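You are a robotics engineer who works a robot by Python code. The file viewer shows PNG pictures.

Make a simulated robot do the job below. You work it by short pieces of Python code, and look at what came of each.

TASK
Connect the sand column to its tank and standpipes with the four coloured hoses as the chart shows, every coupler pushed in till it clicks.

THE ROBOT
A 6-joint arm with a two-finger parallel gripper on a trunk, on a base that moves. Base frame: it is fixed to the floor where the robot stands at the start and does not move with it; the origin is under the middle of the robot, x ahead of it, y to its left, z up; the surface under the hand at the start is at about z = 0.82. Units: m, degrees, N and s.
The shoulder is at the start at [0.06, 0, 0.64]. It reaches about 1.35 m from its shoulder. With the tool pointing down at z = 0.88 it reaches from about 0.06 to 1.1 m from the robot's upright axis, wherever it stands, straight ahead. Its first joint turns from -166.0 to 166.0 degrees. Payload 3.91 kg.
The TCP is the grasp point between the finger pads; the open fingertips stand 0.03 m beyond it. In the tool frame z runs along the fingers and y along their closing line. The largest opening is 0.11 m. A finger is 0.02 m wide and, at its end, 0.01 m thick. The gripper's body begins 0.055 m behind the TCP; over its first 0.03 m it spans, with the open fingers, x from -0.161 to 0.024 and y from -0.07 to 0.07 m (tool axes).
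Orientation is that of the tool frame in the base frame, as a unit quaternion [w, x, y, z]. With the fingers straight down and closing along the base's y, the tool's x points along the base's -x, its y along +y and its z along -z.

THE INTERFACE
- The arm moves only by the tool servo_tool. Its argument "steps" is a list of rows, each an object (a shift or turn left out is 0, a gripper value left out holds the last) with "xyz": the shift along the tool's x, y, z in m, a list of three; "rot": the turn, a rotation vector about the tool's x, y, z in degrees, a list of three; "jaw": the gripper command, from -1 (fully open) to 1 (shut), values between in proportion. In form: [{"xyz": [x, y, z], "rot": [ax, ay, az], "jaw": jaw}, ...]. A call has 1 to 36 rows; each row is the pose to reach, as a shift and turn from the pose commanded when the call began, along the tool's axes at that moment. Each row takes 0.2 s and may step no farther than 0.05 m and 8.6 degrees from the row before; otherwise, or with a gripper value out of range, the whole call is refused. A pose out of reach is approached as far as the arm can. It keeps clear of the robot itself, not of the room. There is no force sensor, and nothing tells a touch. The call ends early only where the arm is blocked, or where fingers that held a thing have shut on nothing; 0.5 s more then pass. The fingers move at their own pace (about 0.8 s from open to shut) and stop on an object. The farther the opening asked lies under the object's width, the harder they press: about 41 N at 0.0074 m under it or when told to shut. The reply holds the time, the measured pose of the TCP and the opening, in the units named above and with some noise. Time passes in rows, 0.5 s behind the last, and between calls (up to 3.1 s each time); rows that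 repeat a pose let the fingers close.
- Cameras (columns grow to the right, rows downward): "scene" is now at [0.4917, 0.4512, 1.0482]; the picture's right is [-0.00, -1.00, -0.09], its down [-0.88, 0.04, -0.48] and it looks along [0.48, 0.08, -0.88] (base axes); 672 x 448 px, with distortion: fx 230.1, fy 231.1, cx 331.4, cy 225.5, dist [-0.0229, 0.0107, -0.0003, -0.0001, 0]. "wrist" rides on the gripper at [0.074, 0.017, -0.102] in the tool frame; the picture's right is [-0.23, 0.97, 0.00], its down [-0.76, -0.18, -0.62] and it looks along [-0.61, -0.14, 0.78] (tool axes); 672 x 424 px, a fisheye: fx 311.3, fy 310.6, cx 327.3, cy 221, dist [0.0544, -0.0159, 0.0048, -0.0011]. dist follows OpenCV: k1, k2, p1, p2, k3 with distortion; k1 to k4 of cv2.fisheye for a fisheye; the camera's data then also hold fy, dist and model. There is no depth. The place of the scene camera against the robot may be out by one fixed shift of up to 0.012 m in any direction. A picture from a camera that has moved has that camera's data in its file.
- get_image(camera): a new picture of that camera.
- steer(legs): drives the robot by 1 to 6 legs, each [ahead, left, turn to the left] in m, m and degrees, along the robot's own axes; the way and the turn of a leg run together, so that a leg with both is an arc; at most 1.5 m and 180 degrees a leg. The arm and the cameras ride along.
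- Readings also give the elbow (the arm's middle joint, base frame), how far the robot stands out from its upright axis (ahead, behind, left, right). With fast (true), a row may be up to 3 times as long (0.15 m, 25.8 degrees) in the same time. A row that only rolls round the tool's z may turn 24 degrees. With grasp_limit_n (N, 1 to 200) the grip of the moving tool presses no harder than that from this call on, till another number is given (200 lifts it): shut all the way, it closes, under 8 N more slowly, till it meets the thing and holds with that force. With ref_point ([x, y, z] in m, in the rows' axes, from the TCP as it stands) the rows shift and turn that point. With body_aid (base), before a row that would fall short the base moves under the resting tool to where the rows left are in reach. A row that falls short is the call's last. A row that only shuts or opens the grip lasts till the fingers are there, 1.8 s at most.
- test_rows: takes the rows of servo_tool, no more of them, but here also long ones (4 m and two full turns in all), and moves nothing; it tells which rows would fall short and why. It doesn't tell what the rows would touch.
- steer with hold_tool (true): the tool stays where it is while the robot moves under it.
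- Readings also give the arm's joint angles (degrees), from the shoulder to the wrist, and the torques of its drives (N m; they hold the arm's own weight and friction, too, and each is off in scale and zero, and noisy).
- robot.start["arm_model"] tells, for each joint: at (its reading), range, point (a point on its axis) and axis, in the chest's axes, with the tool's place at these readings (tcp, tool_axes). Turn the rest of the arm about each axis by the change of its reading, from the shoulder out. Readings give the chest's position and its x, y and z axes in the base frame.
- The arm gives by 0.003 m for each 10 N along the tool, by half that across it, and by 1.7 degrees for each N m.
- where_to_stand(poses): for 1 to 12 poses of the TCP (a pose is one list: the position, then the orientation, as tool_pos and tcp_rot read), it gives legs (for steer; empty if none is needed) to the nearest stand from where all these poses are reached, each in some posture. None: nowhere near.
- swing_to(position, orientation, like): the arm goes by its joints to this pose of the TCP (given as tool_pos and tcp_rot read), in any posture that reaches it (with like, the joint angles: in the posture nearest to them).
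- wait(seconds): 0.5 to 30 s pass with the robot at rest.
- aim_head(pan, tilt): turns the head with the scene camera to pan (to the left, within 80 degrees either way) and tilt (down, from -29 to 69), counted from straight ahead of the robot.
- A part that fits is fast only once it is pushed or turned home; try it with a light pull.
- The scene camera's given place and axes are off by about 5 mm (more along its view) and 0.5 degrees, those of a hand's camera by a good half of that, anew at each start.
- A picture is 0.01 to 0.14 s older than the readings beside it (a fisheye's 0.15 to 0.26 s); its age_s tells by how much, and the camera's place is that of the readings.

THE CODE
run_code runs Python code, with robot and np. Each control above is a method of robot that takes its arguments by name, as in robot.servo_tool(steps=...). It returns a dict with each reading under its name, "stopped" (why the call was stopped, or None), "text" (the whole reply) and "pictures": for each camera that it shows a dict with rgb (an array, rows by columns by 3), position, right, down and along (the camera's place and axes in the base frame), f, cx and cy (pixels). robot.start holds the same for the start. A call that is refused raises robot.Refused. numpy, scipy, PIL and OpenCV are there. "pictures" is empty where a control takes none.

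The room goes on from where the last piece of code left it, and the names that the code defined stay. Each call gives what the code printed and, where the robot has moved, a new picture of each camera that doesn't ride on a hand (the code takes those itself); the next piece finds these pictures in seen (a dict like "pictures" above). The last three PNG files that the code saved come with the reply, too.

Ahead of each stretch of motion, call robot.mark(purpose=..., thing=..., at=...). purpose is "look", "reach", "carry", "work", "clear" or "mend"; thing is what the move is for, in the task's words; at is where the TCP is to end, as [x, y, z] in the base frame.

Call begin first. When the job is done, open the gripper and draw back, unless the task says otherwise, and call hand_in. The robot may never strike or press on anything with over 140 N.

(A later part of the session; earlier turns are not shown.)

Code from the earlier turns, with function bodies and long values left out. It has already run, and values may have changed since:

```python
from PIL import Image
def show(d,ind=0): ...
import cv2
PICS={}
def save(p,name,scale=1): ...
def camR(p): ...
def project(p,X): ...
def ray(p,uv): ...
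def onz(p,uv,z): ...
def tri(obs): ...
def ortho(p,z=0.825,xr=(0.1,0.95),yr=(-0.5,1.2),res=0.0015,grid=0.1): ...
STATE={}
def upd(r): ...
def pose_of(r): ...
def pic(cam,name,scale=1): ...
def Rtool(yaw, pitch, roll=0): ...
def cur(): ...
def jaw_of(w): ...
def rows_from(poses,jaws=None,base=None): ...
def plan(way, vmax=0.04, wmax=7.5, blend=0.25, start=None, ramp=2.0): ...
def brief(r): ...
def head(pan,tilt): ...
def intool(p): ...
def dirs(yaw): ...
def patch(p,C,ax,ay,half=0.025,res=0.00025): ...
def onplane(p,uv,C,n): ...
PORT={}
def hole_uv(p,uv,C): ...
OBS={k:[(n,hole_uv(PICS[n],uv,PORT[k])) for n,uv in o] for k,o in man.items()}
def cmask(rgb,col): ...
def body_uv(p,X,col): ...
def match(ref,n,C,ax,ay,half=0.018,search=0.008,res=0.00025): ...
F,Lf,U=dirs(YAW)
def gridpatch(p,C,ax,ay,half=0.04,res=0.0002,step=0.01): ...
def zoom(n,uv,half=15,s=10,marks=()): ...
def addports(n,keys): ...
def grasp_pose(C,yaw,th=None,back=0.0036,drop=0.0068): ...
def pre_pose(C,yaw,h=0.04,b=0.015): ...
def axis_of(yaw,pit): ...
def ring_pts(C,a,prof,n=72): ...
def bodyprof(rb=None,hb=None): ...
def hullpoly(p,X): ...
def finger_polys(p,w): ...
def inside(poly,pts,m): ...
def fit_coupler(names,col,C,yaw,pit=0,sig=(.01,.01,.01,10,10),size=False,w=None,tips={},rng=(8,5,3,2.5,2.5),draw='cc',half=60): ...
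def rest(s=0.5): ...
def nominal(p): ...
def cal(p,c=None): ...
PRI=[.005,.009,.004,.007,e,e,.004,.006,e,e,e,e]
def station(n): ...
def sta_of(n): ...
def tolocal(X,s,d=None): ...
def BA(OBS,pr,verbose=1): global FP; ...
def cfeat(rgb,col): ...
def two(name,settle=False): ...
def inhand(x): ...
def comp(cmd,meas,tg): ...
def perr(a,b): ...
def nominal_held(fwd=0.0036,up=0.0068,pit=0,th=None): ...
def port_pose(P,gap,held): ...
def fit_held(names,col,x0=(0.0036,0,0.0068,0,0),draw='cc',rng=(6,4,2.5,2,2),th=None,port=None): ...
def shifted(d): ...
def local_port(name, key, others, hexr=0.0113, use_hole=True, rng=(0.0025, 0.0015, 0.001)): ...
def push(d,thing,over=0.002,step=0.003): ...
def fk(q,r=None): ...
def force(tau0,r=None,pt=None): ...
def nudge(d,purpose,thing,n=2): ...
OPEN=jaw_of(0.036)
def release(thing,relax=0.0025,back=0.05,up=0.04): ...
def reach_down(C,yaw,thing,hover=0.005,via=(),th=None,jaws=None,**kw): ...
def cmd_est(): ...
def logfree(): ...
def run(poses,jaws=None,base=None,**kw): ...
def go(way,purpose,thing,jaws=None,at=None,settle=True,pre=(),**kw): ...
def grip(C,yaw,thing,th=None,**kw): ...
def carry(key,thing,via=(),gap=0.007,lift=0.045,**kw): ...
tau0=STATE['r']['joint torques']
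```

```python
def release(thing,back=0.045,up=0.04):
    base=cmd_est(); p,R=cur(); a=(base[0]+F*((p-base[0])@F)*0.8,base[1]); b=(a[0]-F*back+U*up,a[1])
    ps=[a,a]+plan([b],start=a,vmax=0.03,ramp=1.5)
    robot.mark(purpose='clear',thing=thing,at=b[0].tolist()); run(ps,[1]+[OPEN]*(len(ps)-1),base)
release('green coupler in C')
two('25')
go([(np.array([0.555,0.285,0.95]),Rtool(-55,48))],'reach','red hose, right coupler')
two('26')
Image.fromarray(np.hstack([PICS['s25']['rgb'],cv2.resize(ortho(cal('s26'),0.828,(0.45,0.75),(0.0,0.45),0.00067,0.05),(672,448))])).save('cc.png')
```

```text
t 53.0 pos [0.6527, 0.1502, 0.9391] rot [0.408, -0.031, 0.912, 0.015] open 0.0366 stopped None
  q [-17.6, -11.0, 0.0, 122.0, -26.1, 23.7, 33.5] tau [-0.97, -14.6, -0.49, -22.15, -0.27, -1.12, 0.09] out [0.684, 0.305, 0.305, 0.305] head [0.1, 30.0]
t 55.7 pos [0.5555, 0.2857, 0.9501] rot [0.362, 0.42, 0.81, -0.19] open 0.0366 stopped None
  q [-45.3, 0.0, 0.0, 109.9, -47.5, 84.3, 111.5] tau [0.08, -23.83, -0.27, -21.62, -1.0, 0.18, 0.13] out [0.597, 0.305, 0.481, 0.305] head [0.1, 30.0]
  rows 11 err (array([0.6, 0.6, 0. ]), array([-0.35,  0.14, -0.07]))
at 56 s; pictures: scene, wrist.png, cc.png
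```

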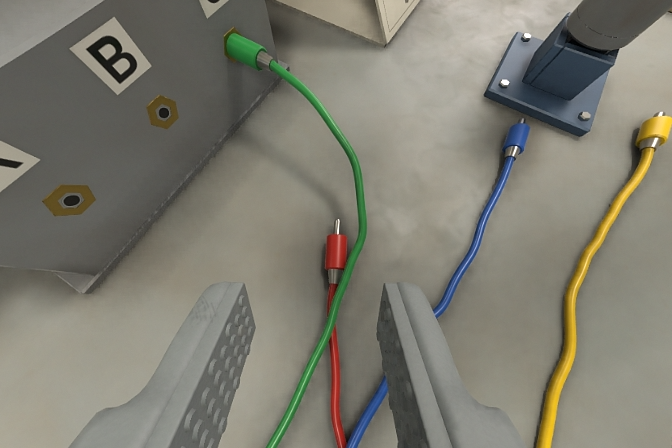

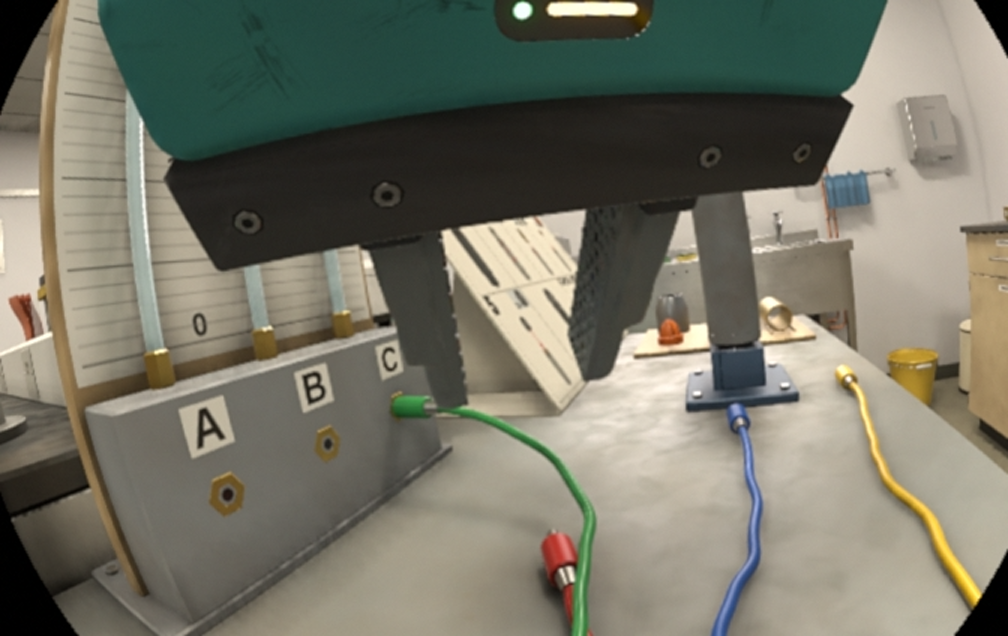

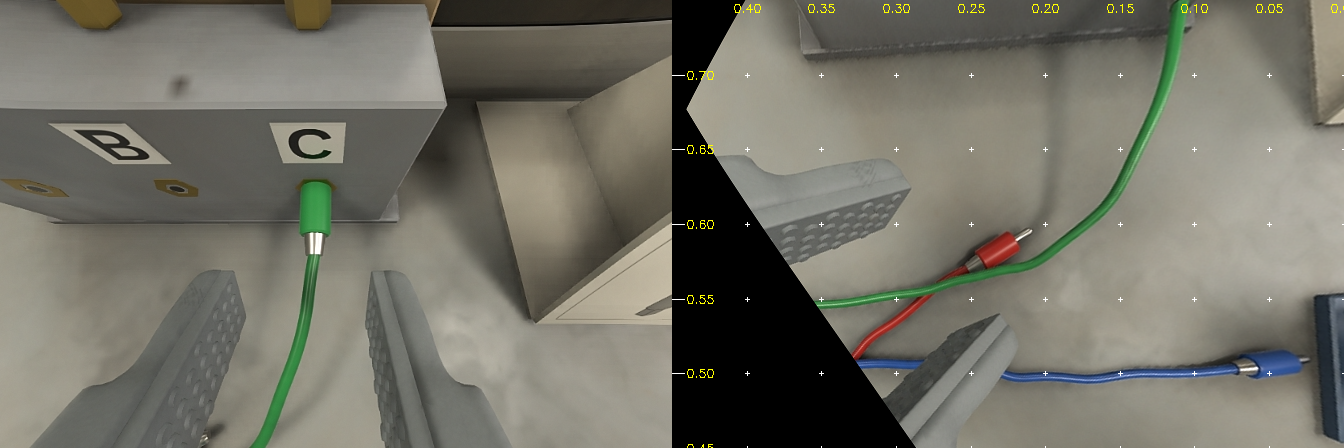

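```python
addports('s26',['A','B']); addports('w26',['A','B'])
PT=BA(OBS,PRI,1)
for k in PORT: PORT[k]=PT[k]
x=fit_coupler(['s26','w26'],'red',np.array([0.583,0.232,0.828]),-58,sig=(.01,.01,.001,10,2),rng=(4,3,2.5,2.5),half=40)
def row_center(n,col,v,u0,hw=14):
    fe=cfeat(PICS[n]['rgb'],col)[int(v)-1:int(v)+2].mean(0); u=np.arange(int(u0)-hw,int(u0)+hw+1); w=np.clip(fe[u]/ (0.6*fe[u].max()),0,1); w[w<0.2]=0
    return (w*u).sum()/w.sum(),w.sum()
ps_,pw_=cal('s26'),cal('w26')
cw=[];u=285
for v in range(2,125,2):
    u,wd=row_center('w26','green',v,u); cw.append((u,v))
cw=np.array(cw); f,l,_=dirs(x[3]); u=350
for v in range(150,420,15):
    u,wd=row_center('s26','green',v,u,16); zs=np.arange(0.815,0.89,0.0005); X=np.array([onz(ps_,(u,v),z) for z in zs]); uv=project(pw_,X)
    er=uv[:,0]-np.interp(uv[:,1],cw[:,1],cw[:,0],left=np.nan,right=np.nan)
    k=np.nanargmin(abs(er)) if np.isfinite(er).any() else 40
    d=X[k]-x[:3]; print(v,round(u,1),'w',round(wd,1),X[k],'rel',(np.array([d@f,d@l,d@U])*1000).round(1),'err',er[k].round(1),'diam',round(wd*((X[k]-ps_['position'])@ps_['along'])/230*1000,1))
```

```text
sta s0 [ 0.3  0.8  0.4 -0.  -0.8 -1.5]
sta s5 [ 0.4  0.4 -0.1  0.3 -0.2 -0.1]
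sta s8 [-0.4  0.4  0.6  0.2  0.4  1.6]
sta s11a [ 0.9 -0.1 -0.9 -0.1  0.   2. ]
sta s18 [ 0.  -0.6  0.  -0.1 -0.  -0.2]
sta s21 [-1.  -0.4  0.3 -0.1  0.   0. ]
sta s26 [-0.2 -0.5 -0.3  0.4  0.2  0. ]
scene [ 4.3 -1.6  0.7 -0.3  2.5 -1.7 -0.6  0.7 -0.5  1.5 -4.1 -5.7  0.   0.  -0.   0.  -0.  -0. ] 
wrist [ 1.2 -1.  -2.7  2.6  4.3 -4.8  0.   0.  -0.  -0.   0.   0.  -0.   0.  -0.   0.  -0.   0. ] [0.0096 0.0298 0.0008] cost 65.4
fingers [-0.4  0.3 -0.   0.5 -0.1 -0.  -0.1  0.1  0.2 -0.5  0.3  0.2 -0.2 -0.7 -0.2 -1.8 -0.1 -0.1 -0.2 -0.4  0.4 -0.4 -0.4  1.3 -0.5 -0.9 -0.3  0.2  0.5 -0.6 -0.   0.1 -0.7  0.1 -1.2  1.4 -0.3  0.4 -0.7
  0. ]
INLET [0.6973 0.5899 1.1101] s5(0.2,0.1) s6(0.1,-0.0) w5(0.3,-0.0)
TOP [0.6984 0.5901 1.0301] s5(0.1,0.0) s6(0.1,0.1) w5(0.2,-0.1) s2(-0.0,-0.0) s7(-0.0,-0.0)
MIDDLE [0.6987 0.5903 0.96  ] s5(0.1,-0.1) s6(0.1,0.1) w5(0.2,-0.2) s2(0.1,0.1) s0(-0.2,-0.1) s4(0.2,-0.1) s7(0.0,0.1)
BOTTOM [0.6988 0.5904 0.89  ] s6(0.1,0.1) w5(0.2,-0.1) s2(0.1,0.2) s0(-0.1,-0.1) s4(0.2,-0.1) s7(0.1,0.1) w8(0.0,0.0) s11a(0.2,0.2) s11(-0.3,-0.2)
TANK [0.6788 0.8591 0.8909] s6(-0.2,-0.0) w5(-0.2,0.0) s2(0.0,-0.0) w0(-0.1,0.0) s7(-0.2,0.1) w11(-0.0,-0.0)
A [0.7205 0.3059 0.8792] s0(0.1,-0.1) s1(0.1,0.1) s6(0.0,0.2) w5(0.1,-0.1) s4(0.1,-0.1) s7(-0.0,0.0) w11(0.0,-0.0) w21(0.0,-0.0) s26(-0.1,-0.0) w26(-0.0,-0.2)
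B [0.7258 0.2312 0.8792] s0(-0.1,-0.1) s1(-0.1,0.0) s6(-0.0,0.0) w5(0.0,0.1) s4(-0.1,0.0) s7(-0.0,0.1) w11(-0.1,0.0) s21(0.2,-0.0) w21(0.3,0.2) s26(-0.0,-0.0) w26(-0.1,0.1)
C [0.7312 0.1564 0.8791] s0(0.0,-0.1) s1(-0.1,0.0) s6(-0.0,0.1) w5(-0.0,0.0) s4(-0.0,0.0) s7(0.0,-0.0) s18(-0.0,0.0) s21(0.0,0.0)
gL [0.5741 0.4988 0.8281] s0(-0.3,0.4) s2(-0.6,-0.6) s4(0.4,-0.6) s6(0.1,0.0) w5(0.3,0.0) s8(-0.5,0.3) w8(0.1,-0.3)
fit red [0.5821 0.2322 0.8269] yaw -57.5 pitch 0.1  sd [0.0002 0.0003 0.0004 0.91   1.7242] n [61, 49] cost 8.9
150 348.6 w 10.3 [0.6155 0.1691 0.8565] rel [71.2 -5.6 29.6] err 0.8 diam 7.6
165 355.2 w 9.3 [0.6054 0.1748 0.853 ] rel [ 60.9 -11.1  26.1] err 0.1 diam 6.9
180 358.4 w 8.8 [0.5973 0.1824 0.85  ] rel [ 50.2 -13.9  23.1] err 0.0 diam 6.5
195 359.8 w 8.8 [0.5902 0.1908 0.8475] rel [ 39.3 -15.4  20.6] err 0.0 diam 6.4
210 361.4 w 8.8 [0.5832 0.1986 0.844 ] rel [ 28.9 -17.   17.1] err 0.0 diam 6.5
225 362.5 w 8.8 [0.5765 0.207  0.8415] rel [ 18.2 -18.2  14.6] err -0.0 diam 6.4
240 360.2 w 9.3 [0.5714 0.2199 0.85  ] rel [  4.6 -15.6  23.1] err -0.0 diam 6.3
255 353.5 w 10.2 [0.5697 0.2287 0.839 ] rel [ -3.7 -12.3  12.1] err 0.1 diam 7.3
270 348.0 w 9.7 [0.5671 0.2393 0.8365] rel [-14.1  -8.8   9.6] err -0.0 diam 6.9
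285 342.6 w 9.8 [0.5644 0.2501 0.837 ] rel [-24.6  -5.3  10.1] err 0.1 diam 6.8
300 336.9 w 9.3 [0.562  0.2605 0.8345] rel [-34.7  -1.8   7.6] err 0.1 diam 6.4
315 332.5 w 9.2 [0.5587 0.2703 0.831 ] rel [-44.7   0.7   4.1] err -0.1 diam 6.3
330 327.2 w 9.5 [0.5562 0.2801 0.832 ] rel [-54.3   3.9   5.1] err 0.4 diam 6.4
345 321.1 w 11.3 [0.5548 0.2886 0.8405] rel [-62.2   7.3  13.6] err 5.2 diam 7.1
360 313.5 w 10.8 [0.5543 0.2965 0.848 ] rel [-69.2  11.1  21.1] err 11.7 diam 6.4
375 306.5 w 10.9 [0.5536 0.3032 0.855 ] rel [-75.2  14.1  28.1] err 17.7 diam 6.0
390 300.0 w 11.0 [0.5527 0.309  0.861 ] rel [-80.6  16.5  34.1] err 23.0 diam 5.7
405 293.2 w 11.2 [0.552  0.3144 0.866 ] rel [-85.5  18.8  39.1] err 28.2 diam 5.5
at 56 s; pictures: cc.png
```

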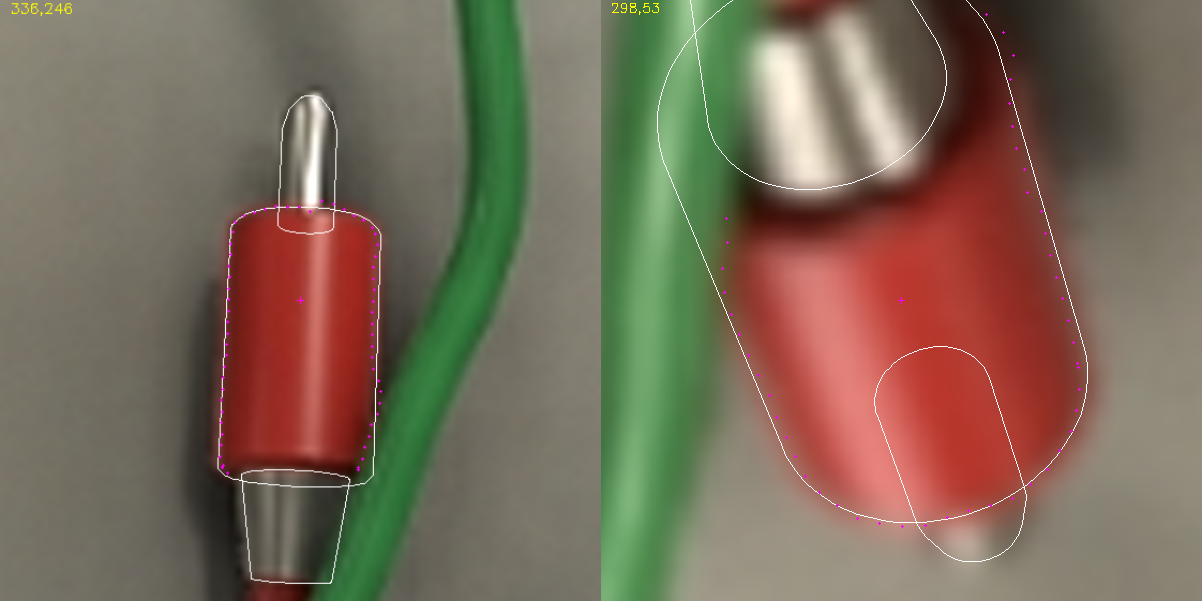

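```python
C=np.array([0.5821,0.2322,0.8277]); yaw=-57.5; g=grasp_pose(C,yaw); f,l,_=dirs(yaw)
def kp(a,b,c): return g[0]+f*(a+3.6)/1000+l*b/1000+U*(c+6.8)/1000,g[1]
J=jaw_of(0.056)
first=plan([kp(16,31,45),kp(20,31,5.5)],start=cmd_est(),vmax=0.025,ramp=2)
go([kp(20,-3,5),kp(-3.6,0,-2.5)],'reach','red hose, right coupler',jaws=J,pre=[(p,J) for p in first],at=g[0],vmax=0.012,ramp=1.5,blend=0.12)
two('27')
x=fit_coupler(['s27','w27'],'red',C,yaw,rng=(8,5,3,2.5,2.5),half=75); inhand(x)
```

```text
t 59.4 pos [0.5722, 0.2482, 0.8524] rot [0.361, 0.436, 0.801, -0.195] open 0.056 stopped None
  q [-41.3, 2.6, 0.0, 117.9, -49.8, 75.7, 118.8] tau [-2.4, -24.86, -0.8, -17.67, 0.22, 0.67, 0.25] out [0.621, 0.305, 0.444, 0.305] head [0.1, 30.0]
  rows 14 err (array([ 0.2,  0. , -0.4]), array([-0.21, -0.29,  0.33]))
fit red [0.5804 0.2327 0.8264] yaw -57.2 pitch 1.9  sd [0.     0.0001 0.0001 0.2193 0.6846] n [189, 58] cost 14.4
centre from pad corner fwd,left,up (mm) [ 2.  -1.5  1.5] yaw,pitch in hand [-0.1  1.5]
at 60 s; pictures: scene, wrist.png, cc.png
```

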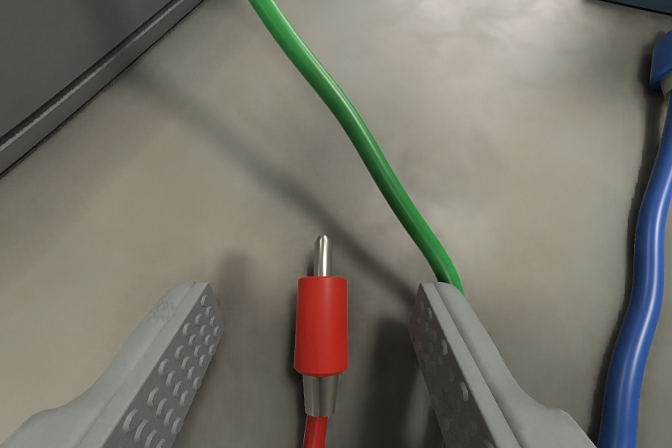

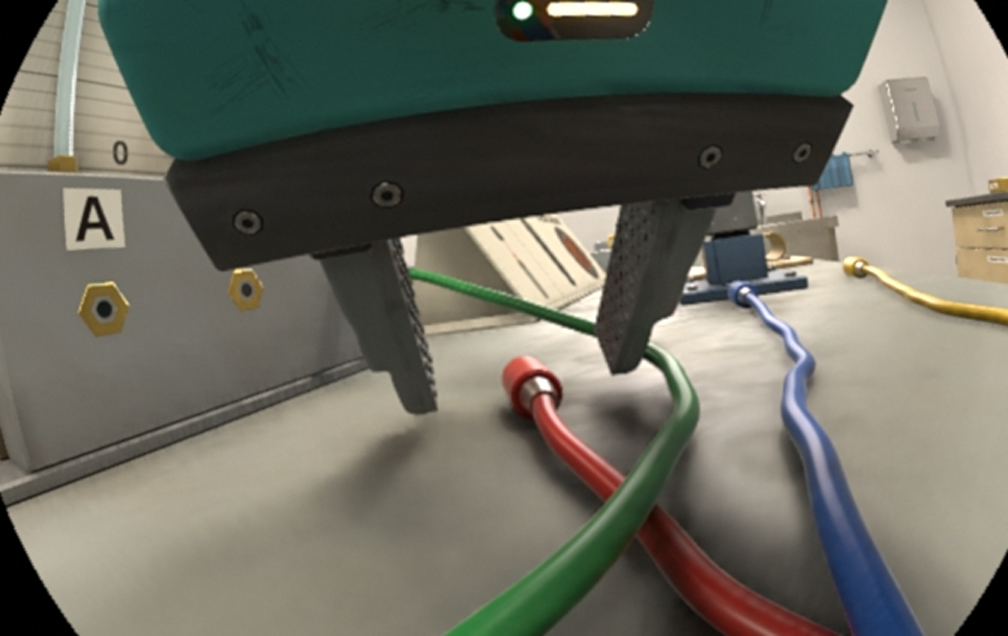

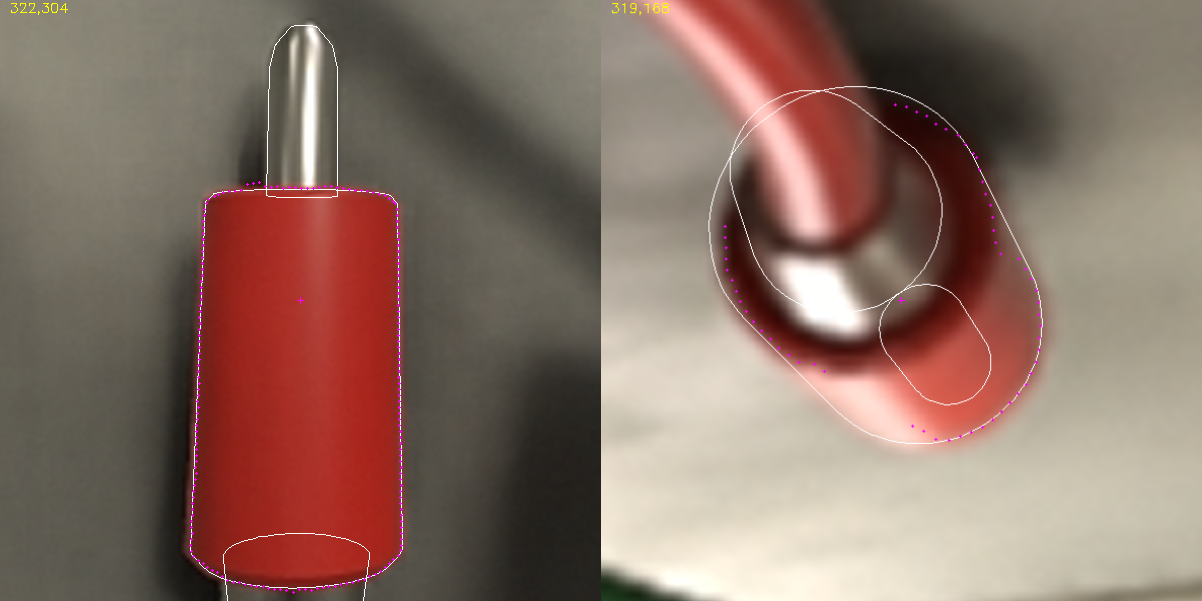

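```python
brief(STATE['r']); force([0,-26.5,-0.6,-19.7,-1.05,0.25,0.1]); force([0,-26.5,-0.6,-19.7,-1.05,0.25,0.1],pt=np.array([0.09,0.017,-0.1]))
```

```text
t 59.9 pos [0.572, 0.2484, 0.8523] rot [0.36, 0.437, 0.801, -0.195] open 0.056 stopped None
  q [-41.3, 2.7, 0.0, 117.9, -49.8, 75.7, 118.8] tau [-2.04, -25.24, -0.39, -18.04, 0.2, 0.63, 0.22] out [0.621, 0.305, 0.444, 0.305] head [0.1, 30.0]
  force by hand ahead,left,up N [-5.3  1.8 -1.7] resid [3.9]
  force by hand ahead,left,up N [-3.5  3.2 -2.7] resid [48.2]
at 60 s; pictures: none, as the robot has not moved
```

```python
grip(np.array([0.5808,0.2329,0.8272]),-57.2,'red hose, right coupler')
two('28')
HELD,xh=fit_held(['s28','w28'],'red')
```

```text
t 61.3 pos [0.5711, 0.2512, 0.8498] rot [0.353, 0.44, 0.803, -0.194] open 0.0142 stopped None
  q [-41.4, 2.9, 0.0, 117.8, -48.9, 75.7, 118.9] tau [-1.23, -26.0, -0.61, -19.16, -0.9, 0.37, 0.17] out [0.613, 0.305, 0.446, 0.305] head [0.1, 30.0]
  err (array([0.7, 2.2, 1.9]), array([ 0.4 ,  0.32, -0.26]))
held fwd,left,up mm, pitch,yaw [ 5.7 -0.1  5.9  1.8  0. ] sd [0.07 0.09 0.15 0.93 0.41] n [136, 24] cost 9.0
at 61 s; pictures: scene, wrist.png, cc.png
```

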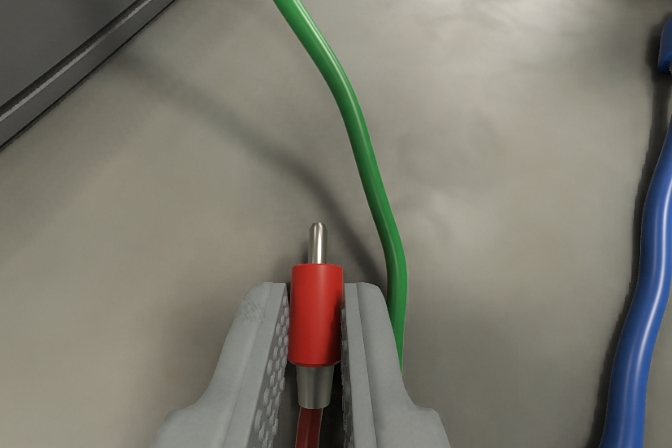

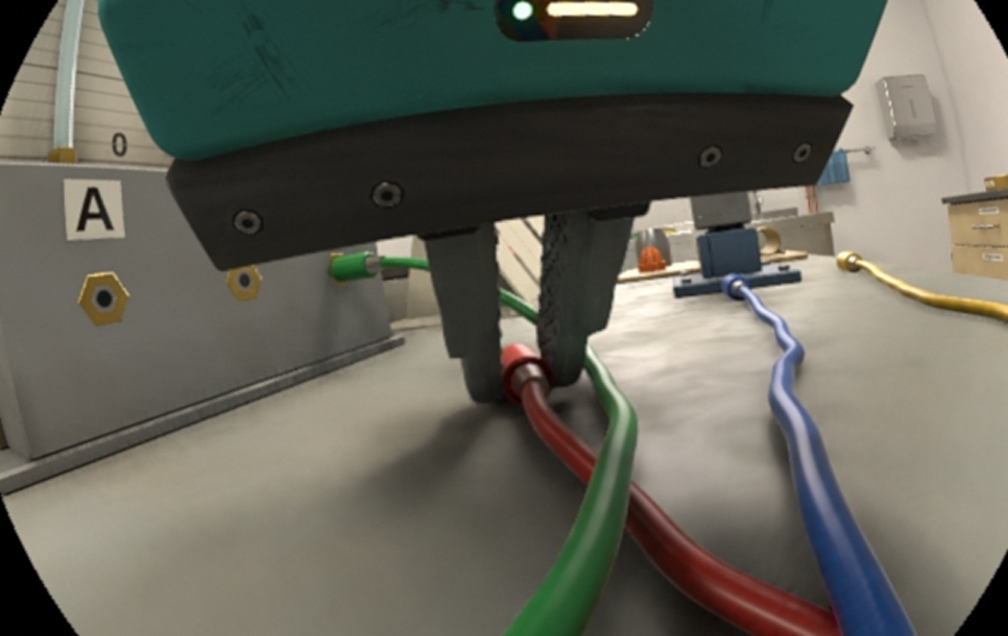

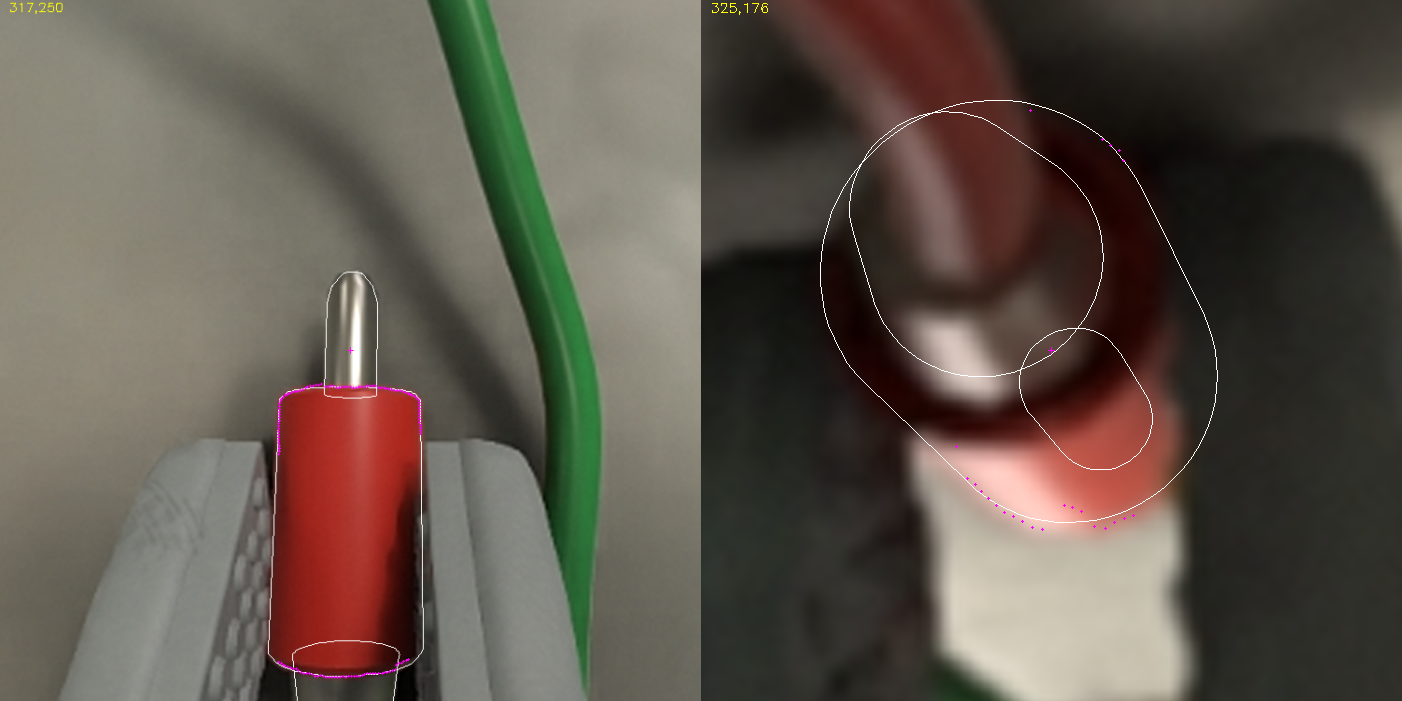

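```python
HELD=nominal_held(0.0055,0.0062,0.8)
carry('A','red hose, right coupler to A',via=[(np.array([0.606,0.272,0.872]),Rtool(-27,48))],lift=0.012)
brief(STATE['r'])
two('29')
Pl=local_port('29','A',['B'],rng=(0.004,0.002,0.001)); print(Pl)
HELD,xh=fit_held(['s29','w29'],'red',(0.0055,0,0.0062,0.8,0),port=Pl,rng=(4,2.5,2,1.5))
```

```text
t 64.4 pos [0.6683, 0.3031, 0.9015] rot [0.399, -0.03, 0.916, 0.014] open 0.0139 stopped None
  q [-32.6, -2.0, 0.0, 117.2, -46.0, 29.4, 62.7] tau [0.1, -22.7, -0.14, -22.2, -0.5, -0.87, 0.1] out [0.697, 0.305, 0.365, 0.305] head [0.1, 30.0]
  rows 13 err (array([2.5, 1.2, 0.6]), array([ 0.03,  0.13, -0.45]))
t 64.9 pos [0.6683, 0.3032, 0.9014] rot [0.399, -0.029, 0.916, 0.013] open 0.0139 stopped None
  q [-32.6, -2.0, 0.0, 117.1, -46.1, 29.4, 62.7] tau [-0.07, -23.72, -1.07, -22.38, -0.61, -0.67, 0.05] out [0.697, 0.305, 0.365, 0.305] head [0.1, 30.0]
station err [ 0.6  0.9  0.2  0.5 -0.  -0.2] hex resid mm mean 0.09 sd 0.16 n 42 [array([0.3, 0.2])]
[0.7211 0.3068 0.8794]
held fwd,left,up mm, pitch,yaw [5.5 0.4 6.2 1.6 0.2] sd [0.06 0.1  0.14 0.91 0.43] n [122, 26] cost 4.6
port from tip: ahead,left,up mm [ 5.1 -0.3 -0.6] axis yaw,pitch [-0.3  0.7]
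at 65 s; pictures: scene, wrist.png, cc.png
```

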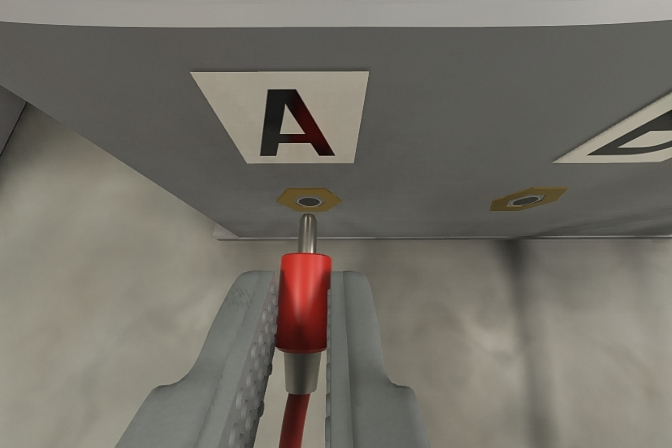

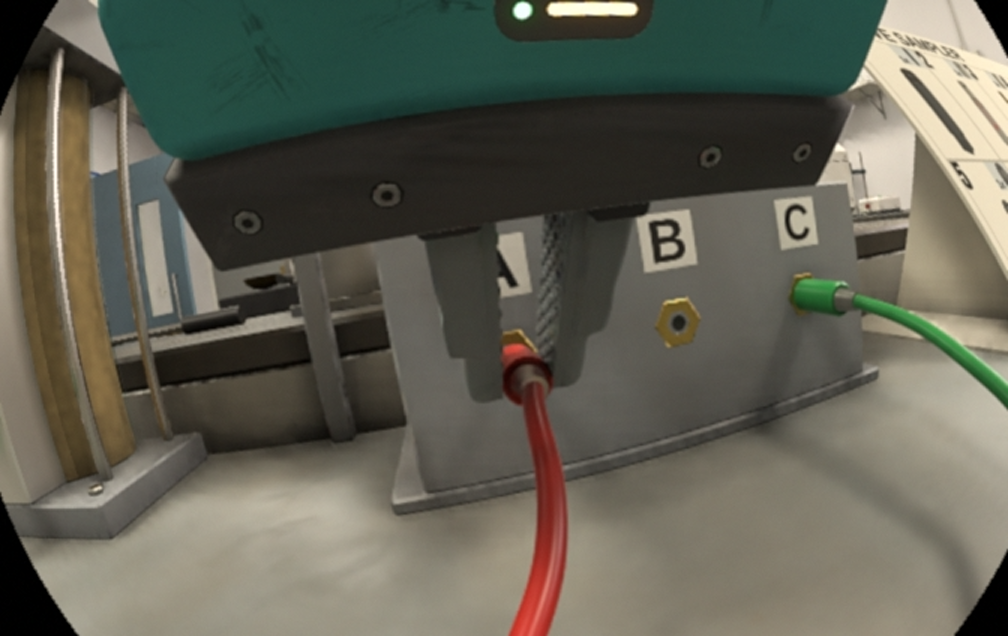

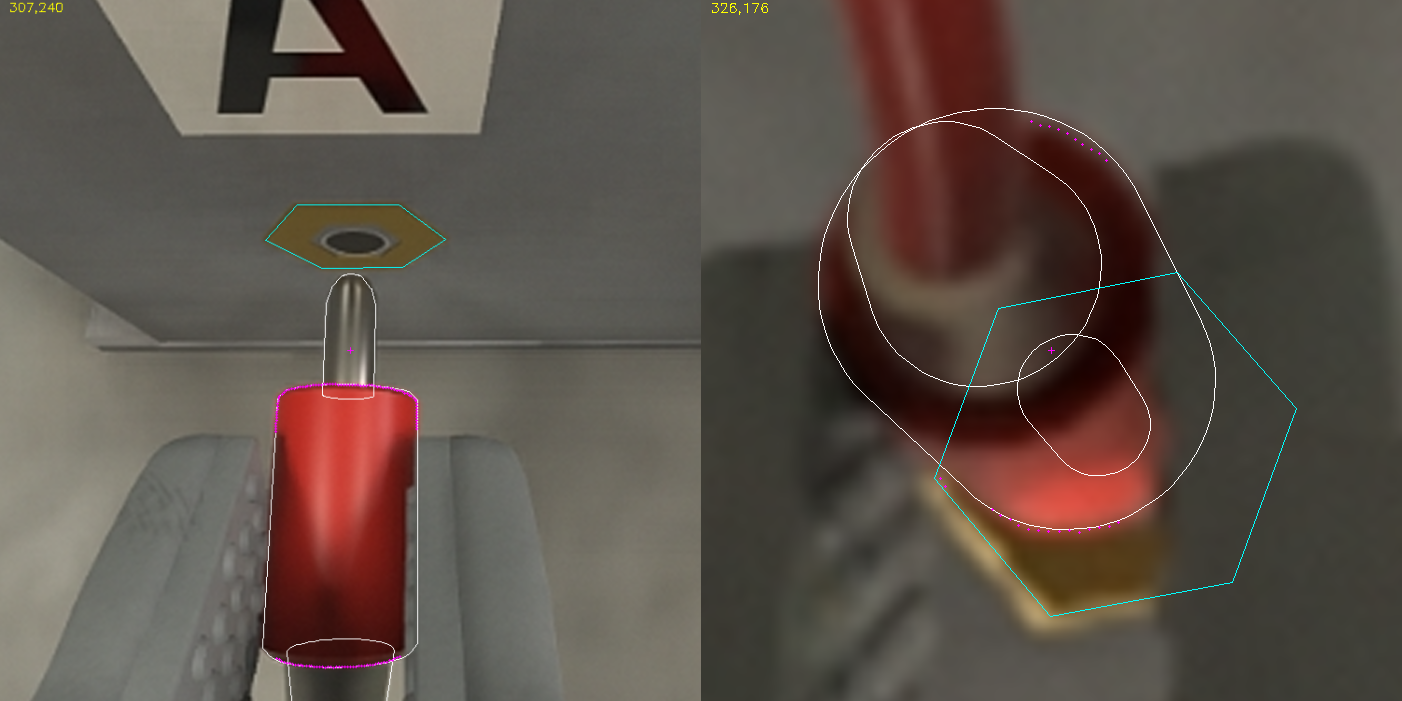

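```python
tau0=STATE['r']['joint torques']
def seatpic(n):
    two(n); Image.fromarray(np.hstack([zoom('s'+n,(306,262),55,6),cv2.resize(zoom('w'+n,(325,177),42,10),(661,661))])).save('cc.png')
push((0.0051,-0.0003,-0.0005),'red coupler into A',over=0.0058); force(tau0); print(perr(cmd_est(),cur()))
seatpic('30')
```

```text
t 67.2 pos [0.6871, 0.3037, 0.9022] rot [0.396, -0.032, 0.917, 0.013] open 0.0139 stopped None
  q [-31.5, -0.3, 0.0, 115.3, -44.4, 28.9, 60.2] tau [2.57, -20.17, -0.09, -25.4, -1.22, -2.21, 0.05] out [0.717, 0.305, 0.366, 0.305] head [0.1, 30.0]
  short by ahead,left,up [-6.1 -0.5  1.3] [-0.15  0.36  0.32]
  force by hand ahead,left,up N [13.5  2.2 -1.7] resid [3.5]
(array([ 4.5,  0.1, -1.7]), array([ 0.13, -0.44, -0.  ]))
at 67 s; pictures: scene, wrist.png, cc.png
```

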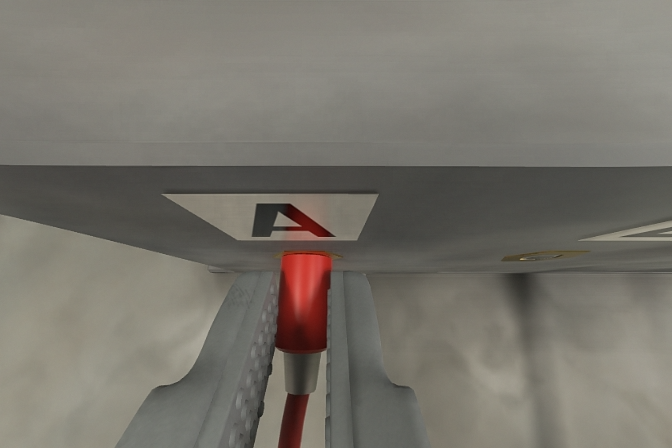

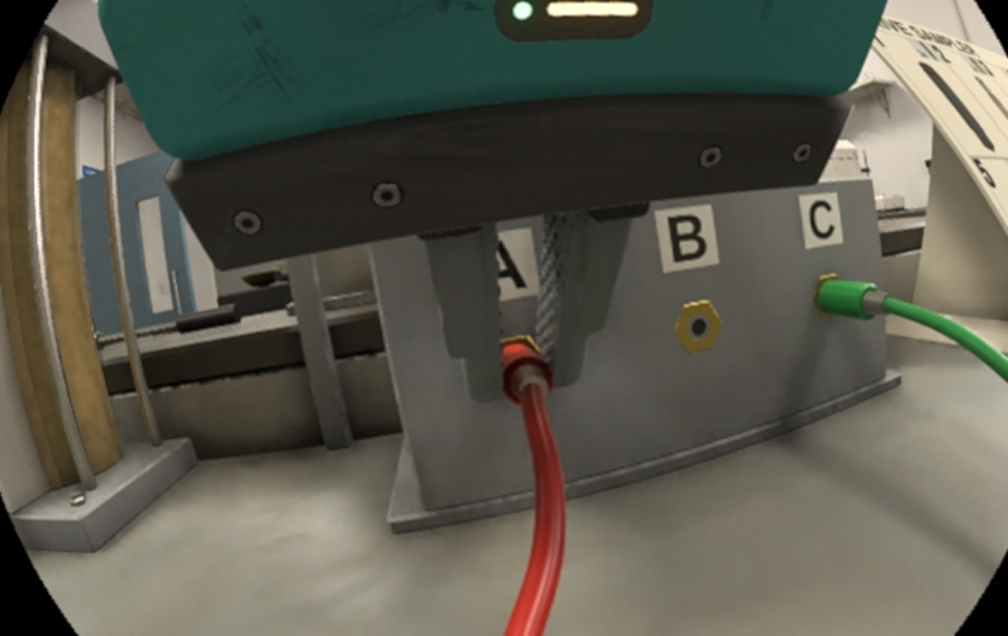

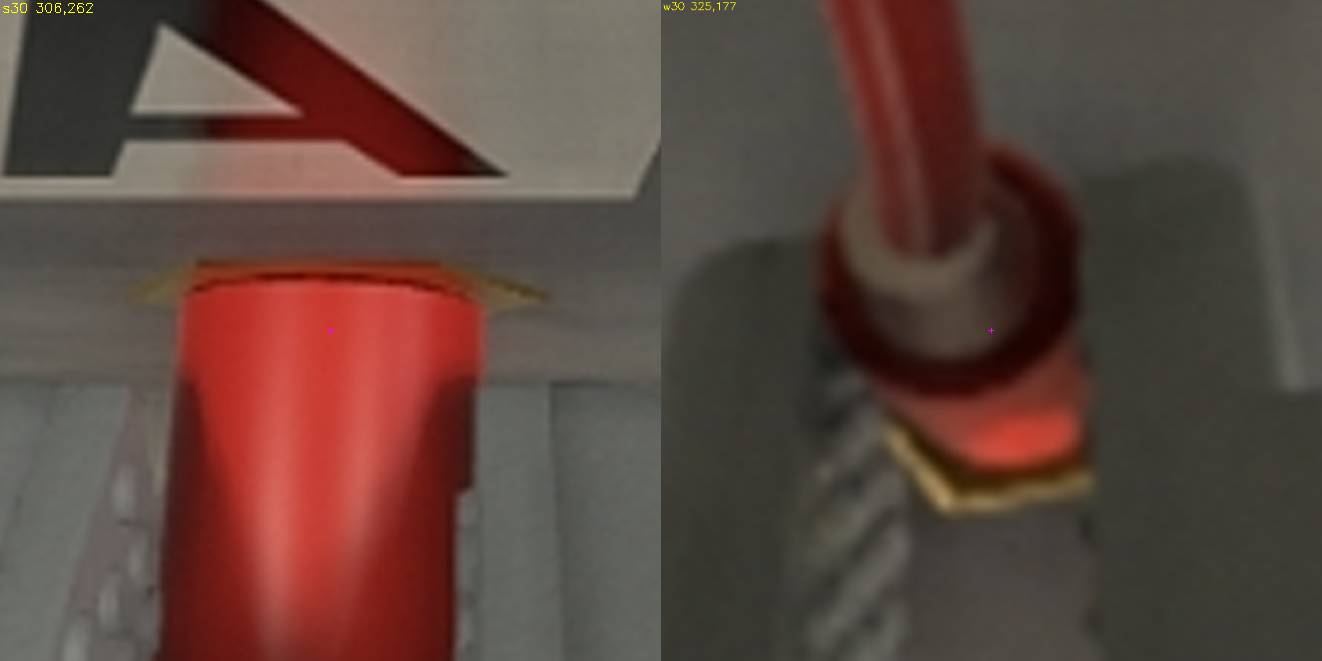

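```python
nudge((-0.0085,0,0),'work','light pull on the red coupler in A',3); force(tau0); print(perr(cmd_est(),cur()))
two('31')
Image.fromarray(np.hstack([zoom(n,(305,260),40,5) for n in('s30','s31')])).save('cc.png')
```

```text
t 68.0 pos [0.6868, 0.3036, 0.9017] rot [0.402, -0.033, 0.915, 0.015] open 0.0139 stopped None
  q [-31.7, -0.6, 0.0, 115.8, -45.9, 28.3, 61.7] tau [-2.4, -25.89, -1.03, -18.63, 0.51, 0.26, -0.15] out [0.716, 0.305, 0.365, 0.305] head [0.1, 30.0]
  moved [-0.3 -0.1 -0.5]
  force by hand ahead,left,up N [-11.9   0.   -0.6] resid [8.4]
(array([-3.7, -0.4, -1.3]), array([-0.06,  0.27, -0.2 ]))
at 68 s; pictures: scene, wrist.png, cc.png
```

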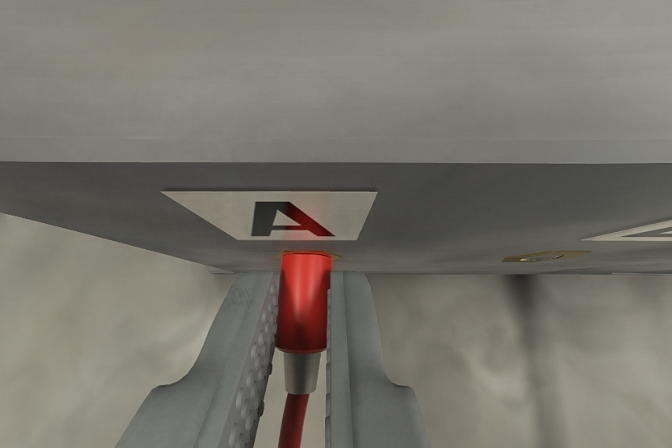

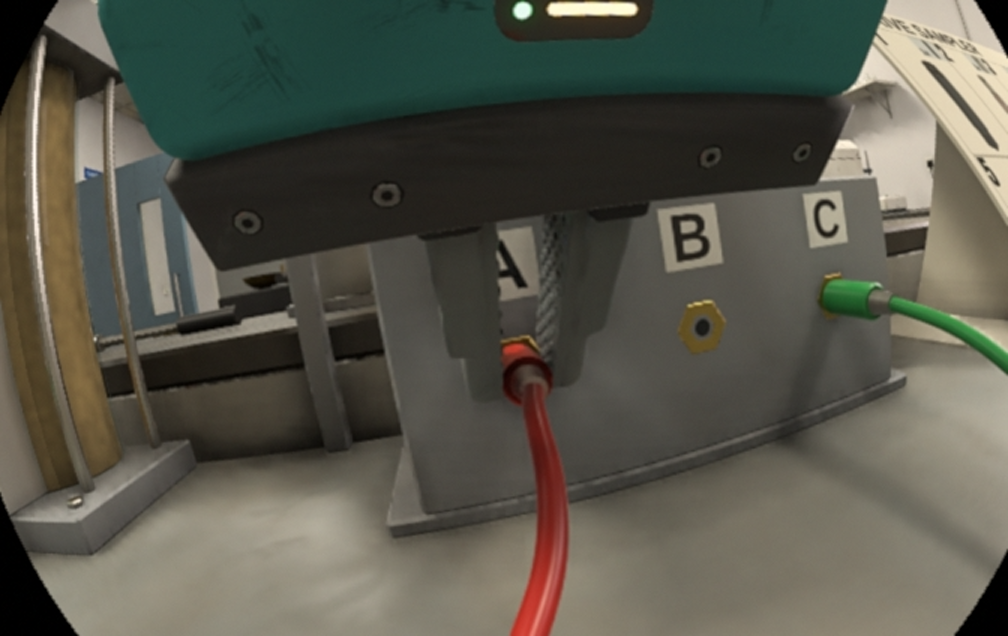

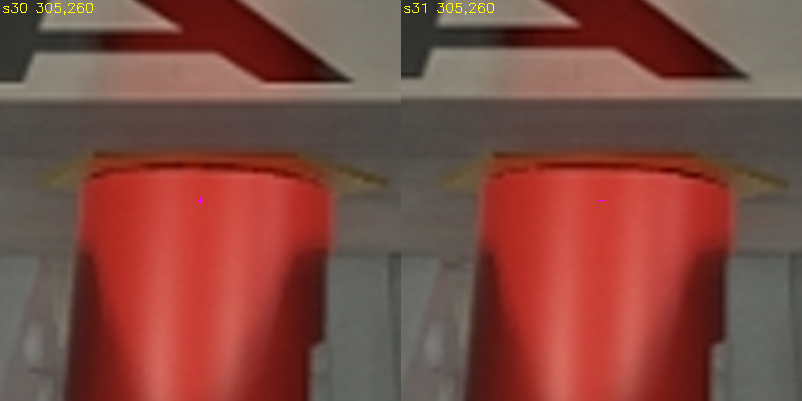

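```python
release('red coupler in A')
two('32')
go([(np.array([0.56,0.42,0.98]),Rtool(40,48)),(np.array([0.478,0.615,0.945]),Rtool(98,48))],'reach','blue hose, left coupler')
two('33')
x=fit_coupler(['s33','w33'],'blue',np.array([0.466,0.683,0.828]),100,sig=(.01,.01,.001,10,2),rng=(6,4,3,2.5,2.5),half=40)
```

```text
t 69.9 pos [0.6432, 0.2983, 0.9406] rot [0.399, -0.034, 0.916, 0.015] open 0.036 stopped None
  q [-33.6, -5.4, 0.0, 116.4, -41.6, 32.9, 57.8] tau [0.21, -19.93, -0.7, -22.22, -0.49, -0.8, 0.16] out [0.674, 0.305, 0.362, 0.305] head [0.1, 30.0]
t 73.7 pos [0.4785, 0.6142, 0.9464] rot [-0.268, 0.689, -0.599, -0.31] open 0.036 stopped None
  q [-46.5, 5.7, 0.0, 104.0, 51.4, 48.6, -79.6] tau [-0.68, -30.94, -1.23, -21.8, 0.86, -0.64, 0.05] out [0.57, 0.305, 0.647, 0.305] head [0.1, 30.0]
  rows 16 err (array([ 0.7,  0.7, -1.1]), array([0.36, 0.14, 0.13]))
fit blue [0.4668 0.679  0.8273] yaw 100.6 pitch -1.1  sd [0.0001 0.0003 0.0004 0.7622 1.5038] n [61, 53] cost 7.4
at 74 s; pictures: scene, wrist.png, cc.png
```

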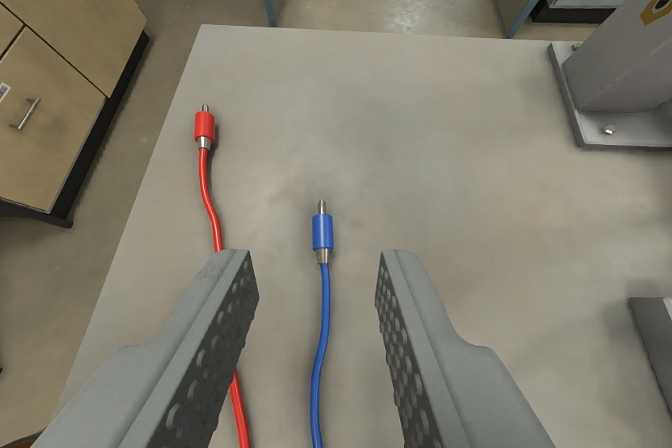

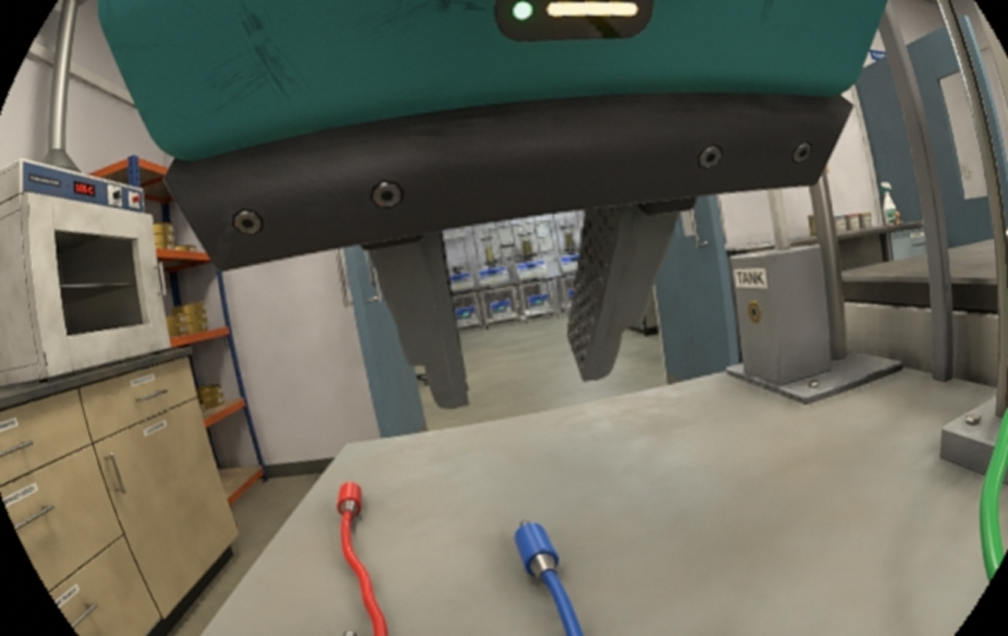

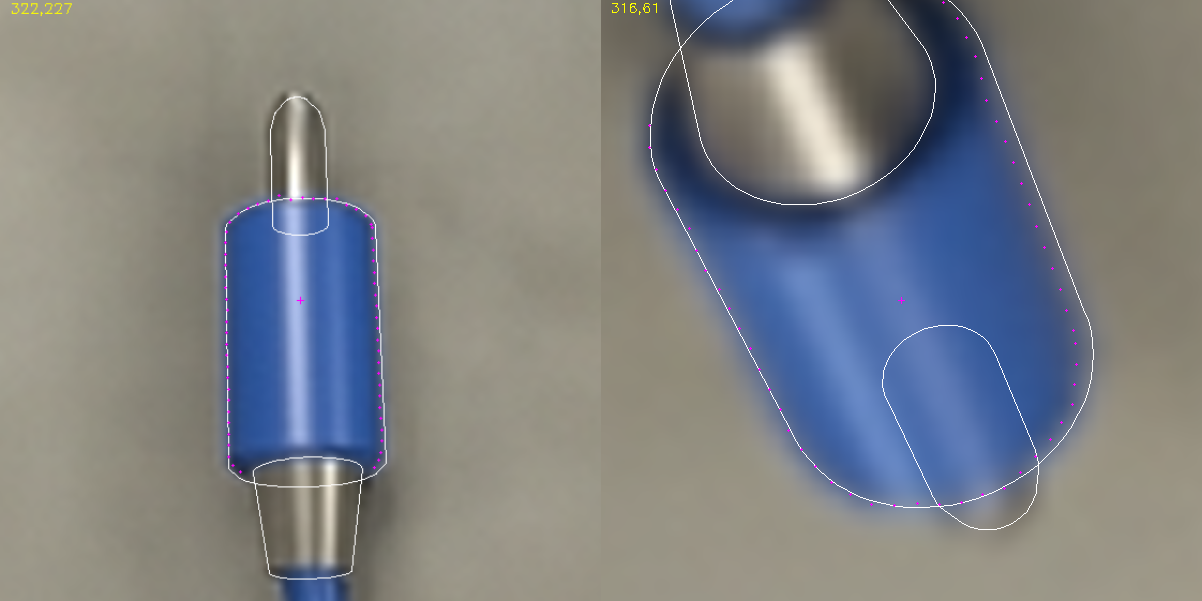

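```python
def pick(C,yaw,thing,col,name,via=()):
    g=grasp_pose(C,yaw,back=0.004); f,l,_=dirs(yaw)
    go(list(via)+[(g[0]+U*0.04-f*0.012,g[1]),g],'reach',thing,vmax=0.024,settle=False)
    d=g[0]-cur()[0]; print('  left to go',(np.array([d@f,d@l,d@U])*1000).round(1))
    a=(cur()[0]+d*0.5,cur()[1]); run([a,a],[jaw_of(0.028),1])
    two(name); return fit_held(['s'+name,'w'+name],col)
HELD,xh=pick(np.array([0.4668,0.679,0.8276]),100.6,'blue hose, left coupler','blue','34')
```

```text
t 76.1 pos [0.4704, 0.6611, 0.8507] rot [-0.262, 0.702, -0.583, -0.314] open 0.036 stopped None
  q [-49.4, 11.8, 0.0, 106.7, 58.2, 42.9, -89.2] tau [-0.69, -35.94, -0.76, -20.99, 0.8, -0.4, -0.03] out [0.563, 0.305, 0.694, 0.305] head [0.1, 30.0]
  rows 7 err (array([-0. ,  1.4,  2.4]), array([ 0.29, -0.05, -0.06]))
  left to go [-1.3  0.2 -2.4]
t 76.7 pos [0.4711, 0.6614, 0.8507] rot [-0.262, 0.701, -0.584, -0.315] open 0.0143 stopped None
  q [-49.4, 11.8, 0.0, 106.8, 58.4, 42.9, -89.4] tau [0.13, -34.29, -1.04, -18.53, 0.42, -0.22, 0.09] out [0.563, 0.305, 0.692, 0.305] head [0.1, 30.0]
held fwd,left,up mm, pitch,yaw [ 2.3  0.1  5.1 -0.5  0.1] sd [0.06 0.12 0.14 0.8  0.41] n [105, 35] cost 5.4
at 77 s; pictures: scene, wrist.png, cc.png
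```

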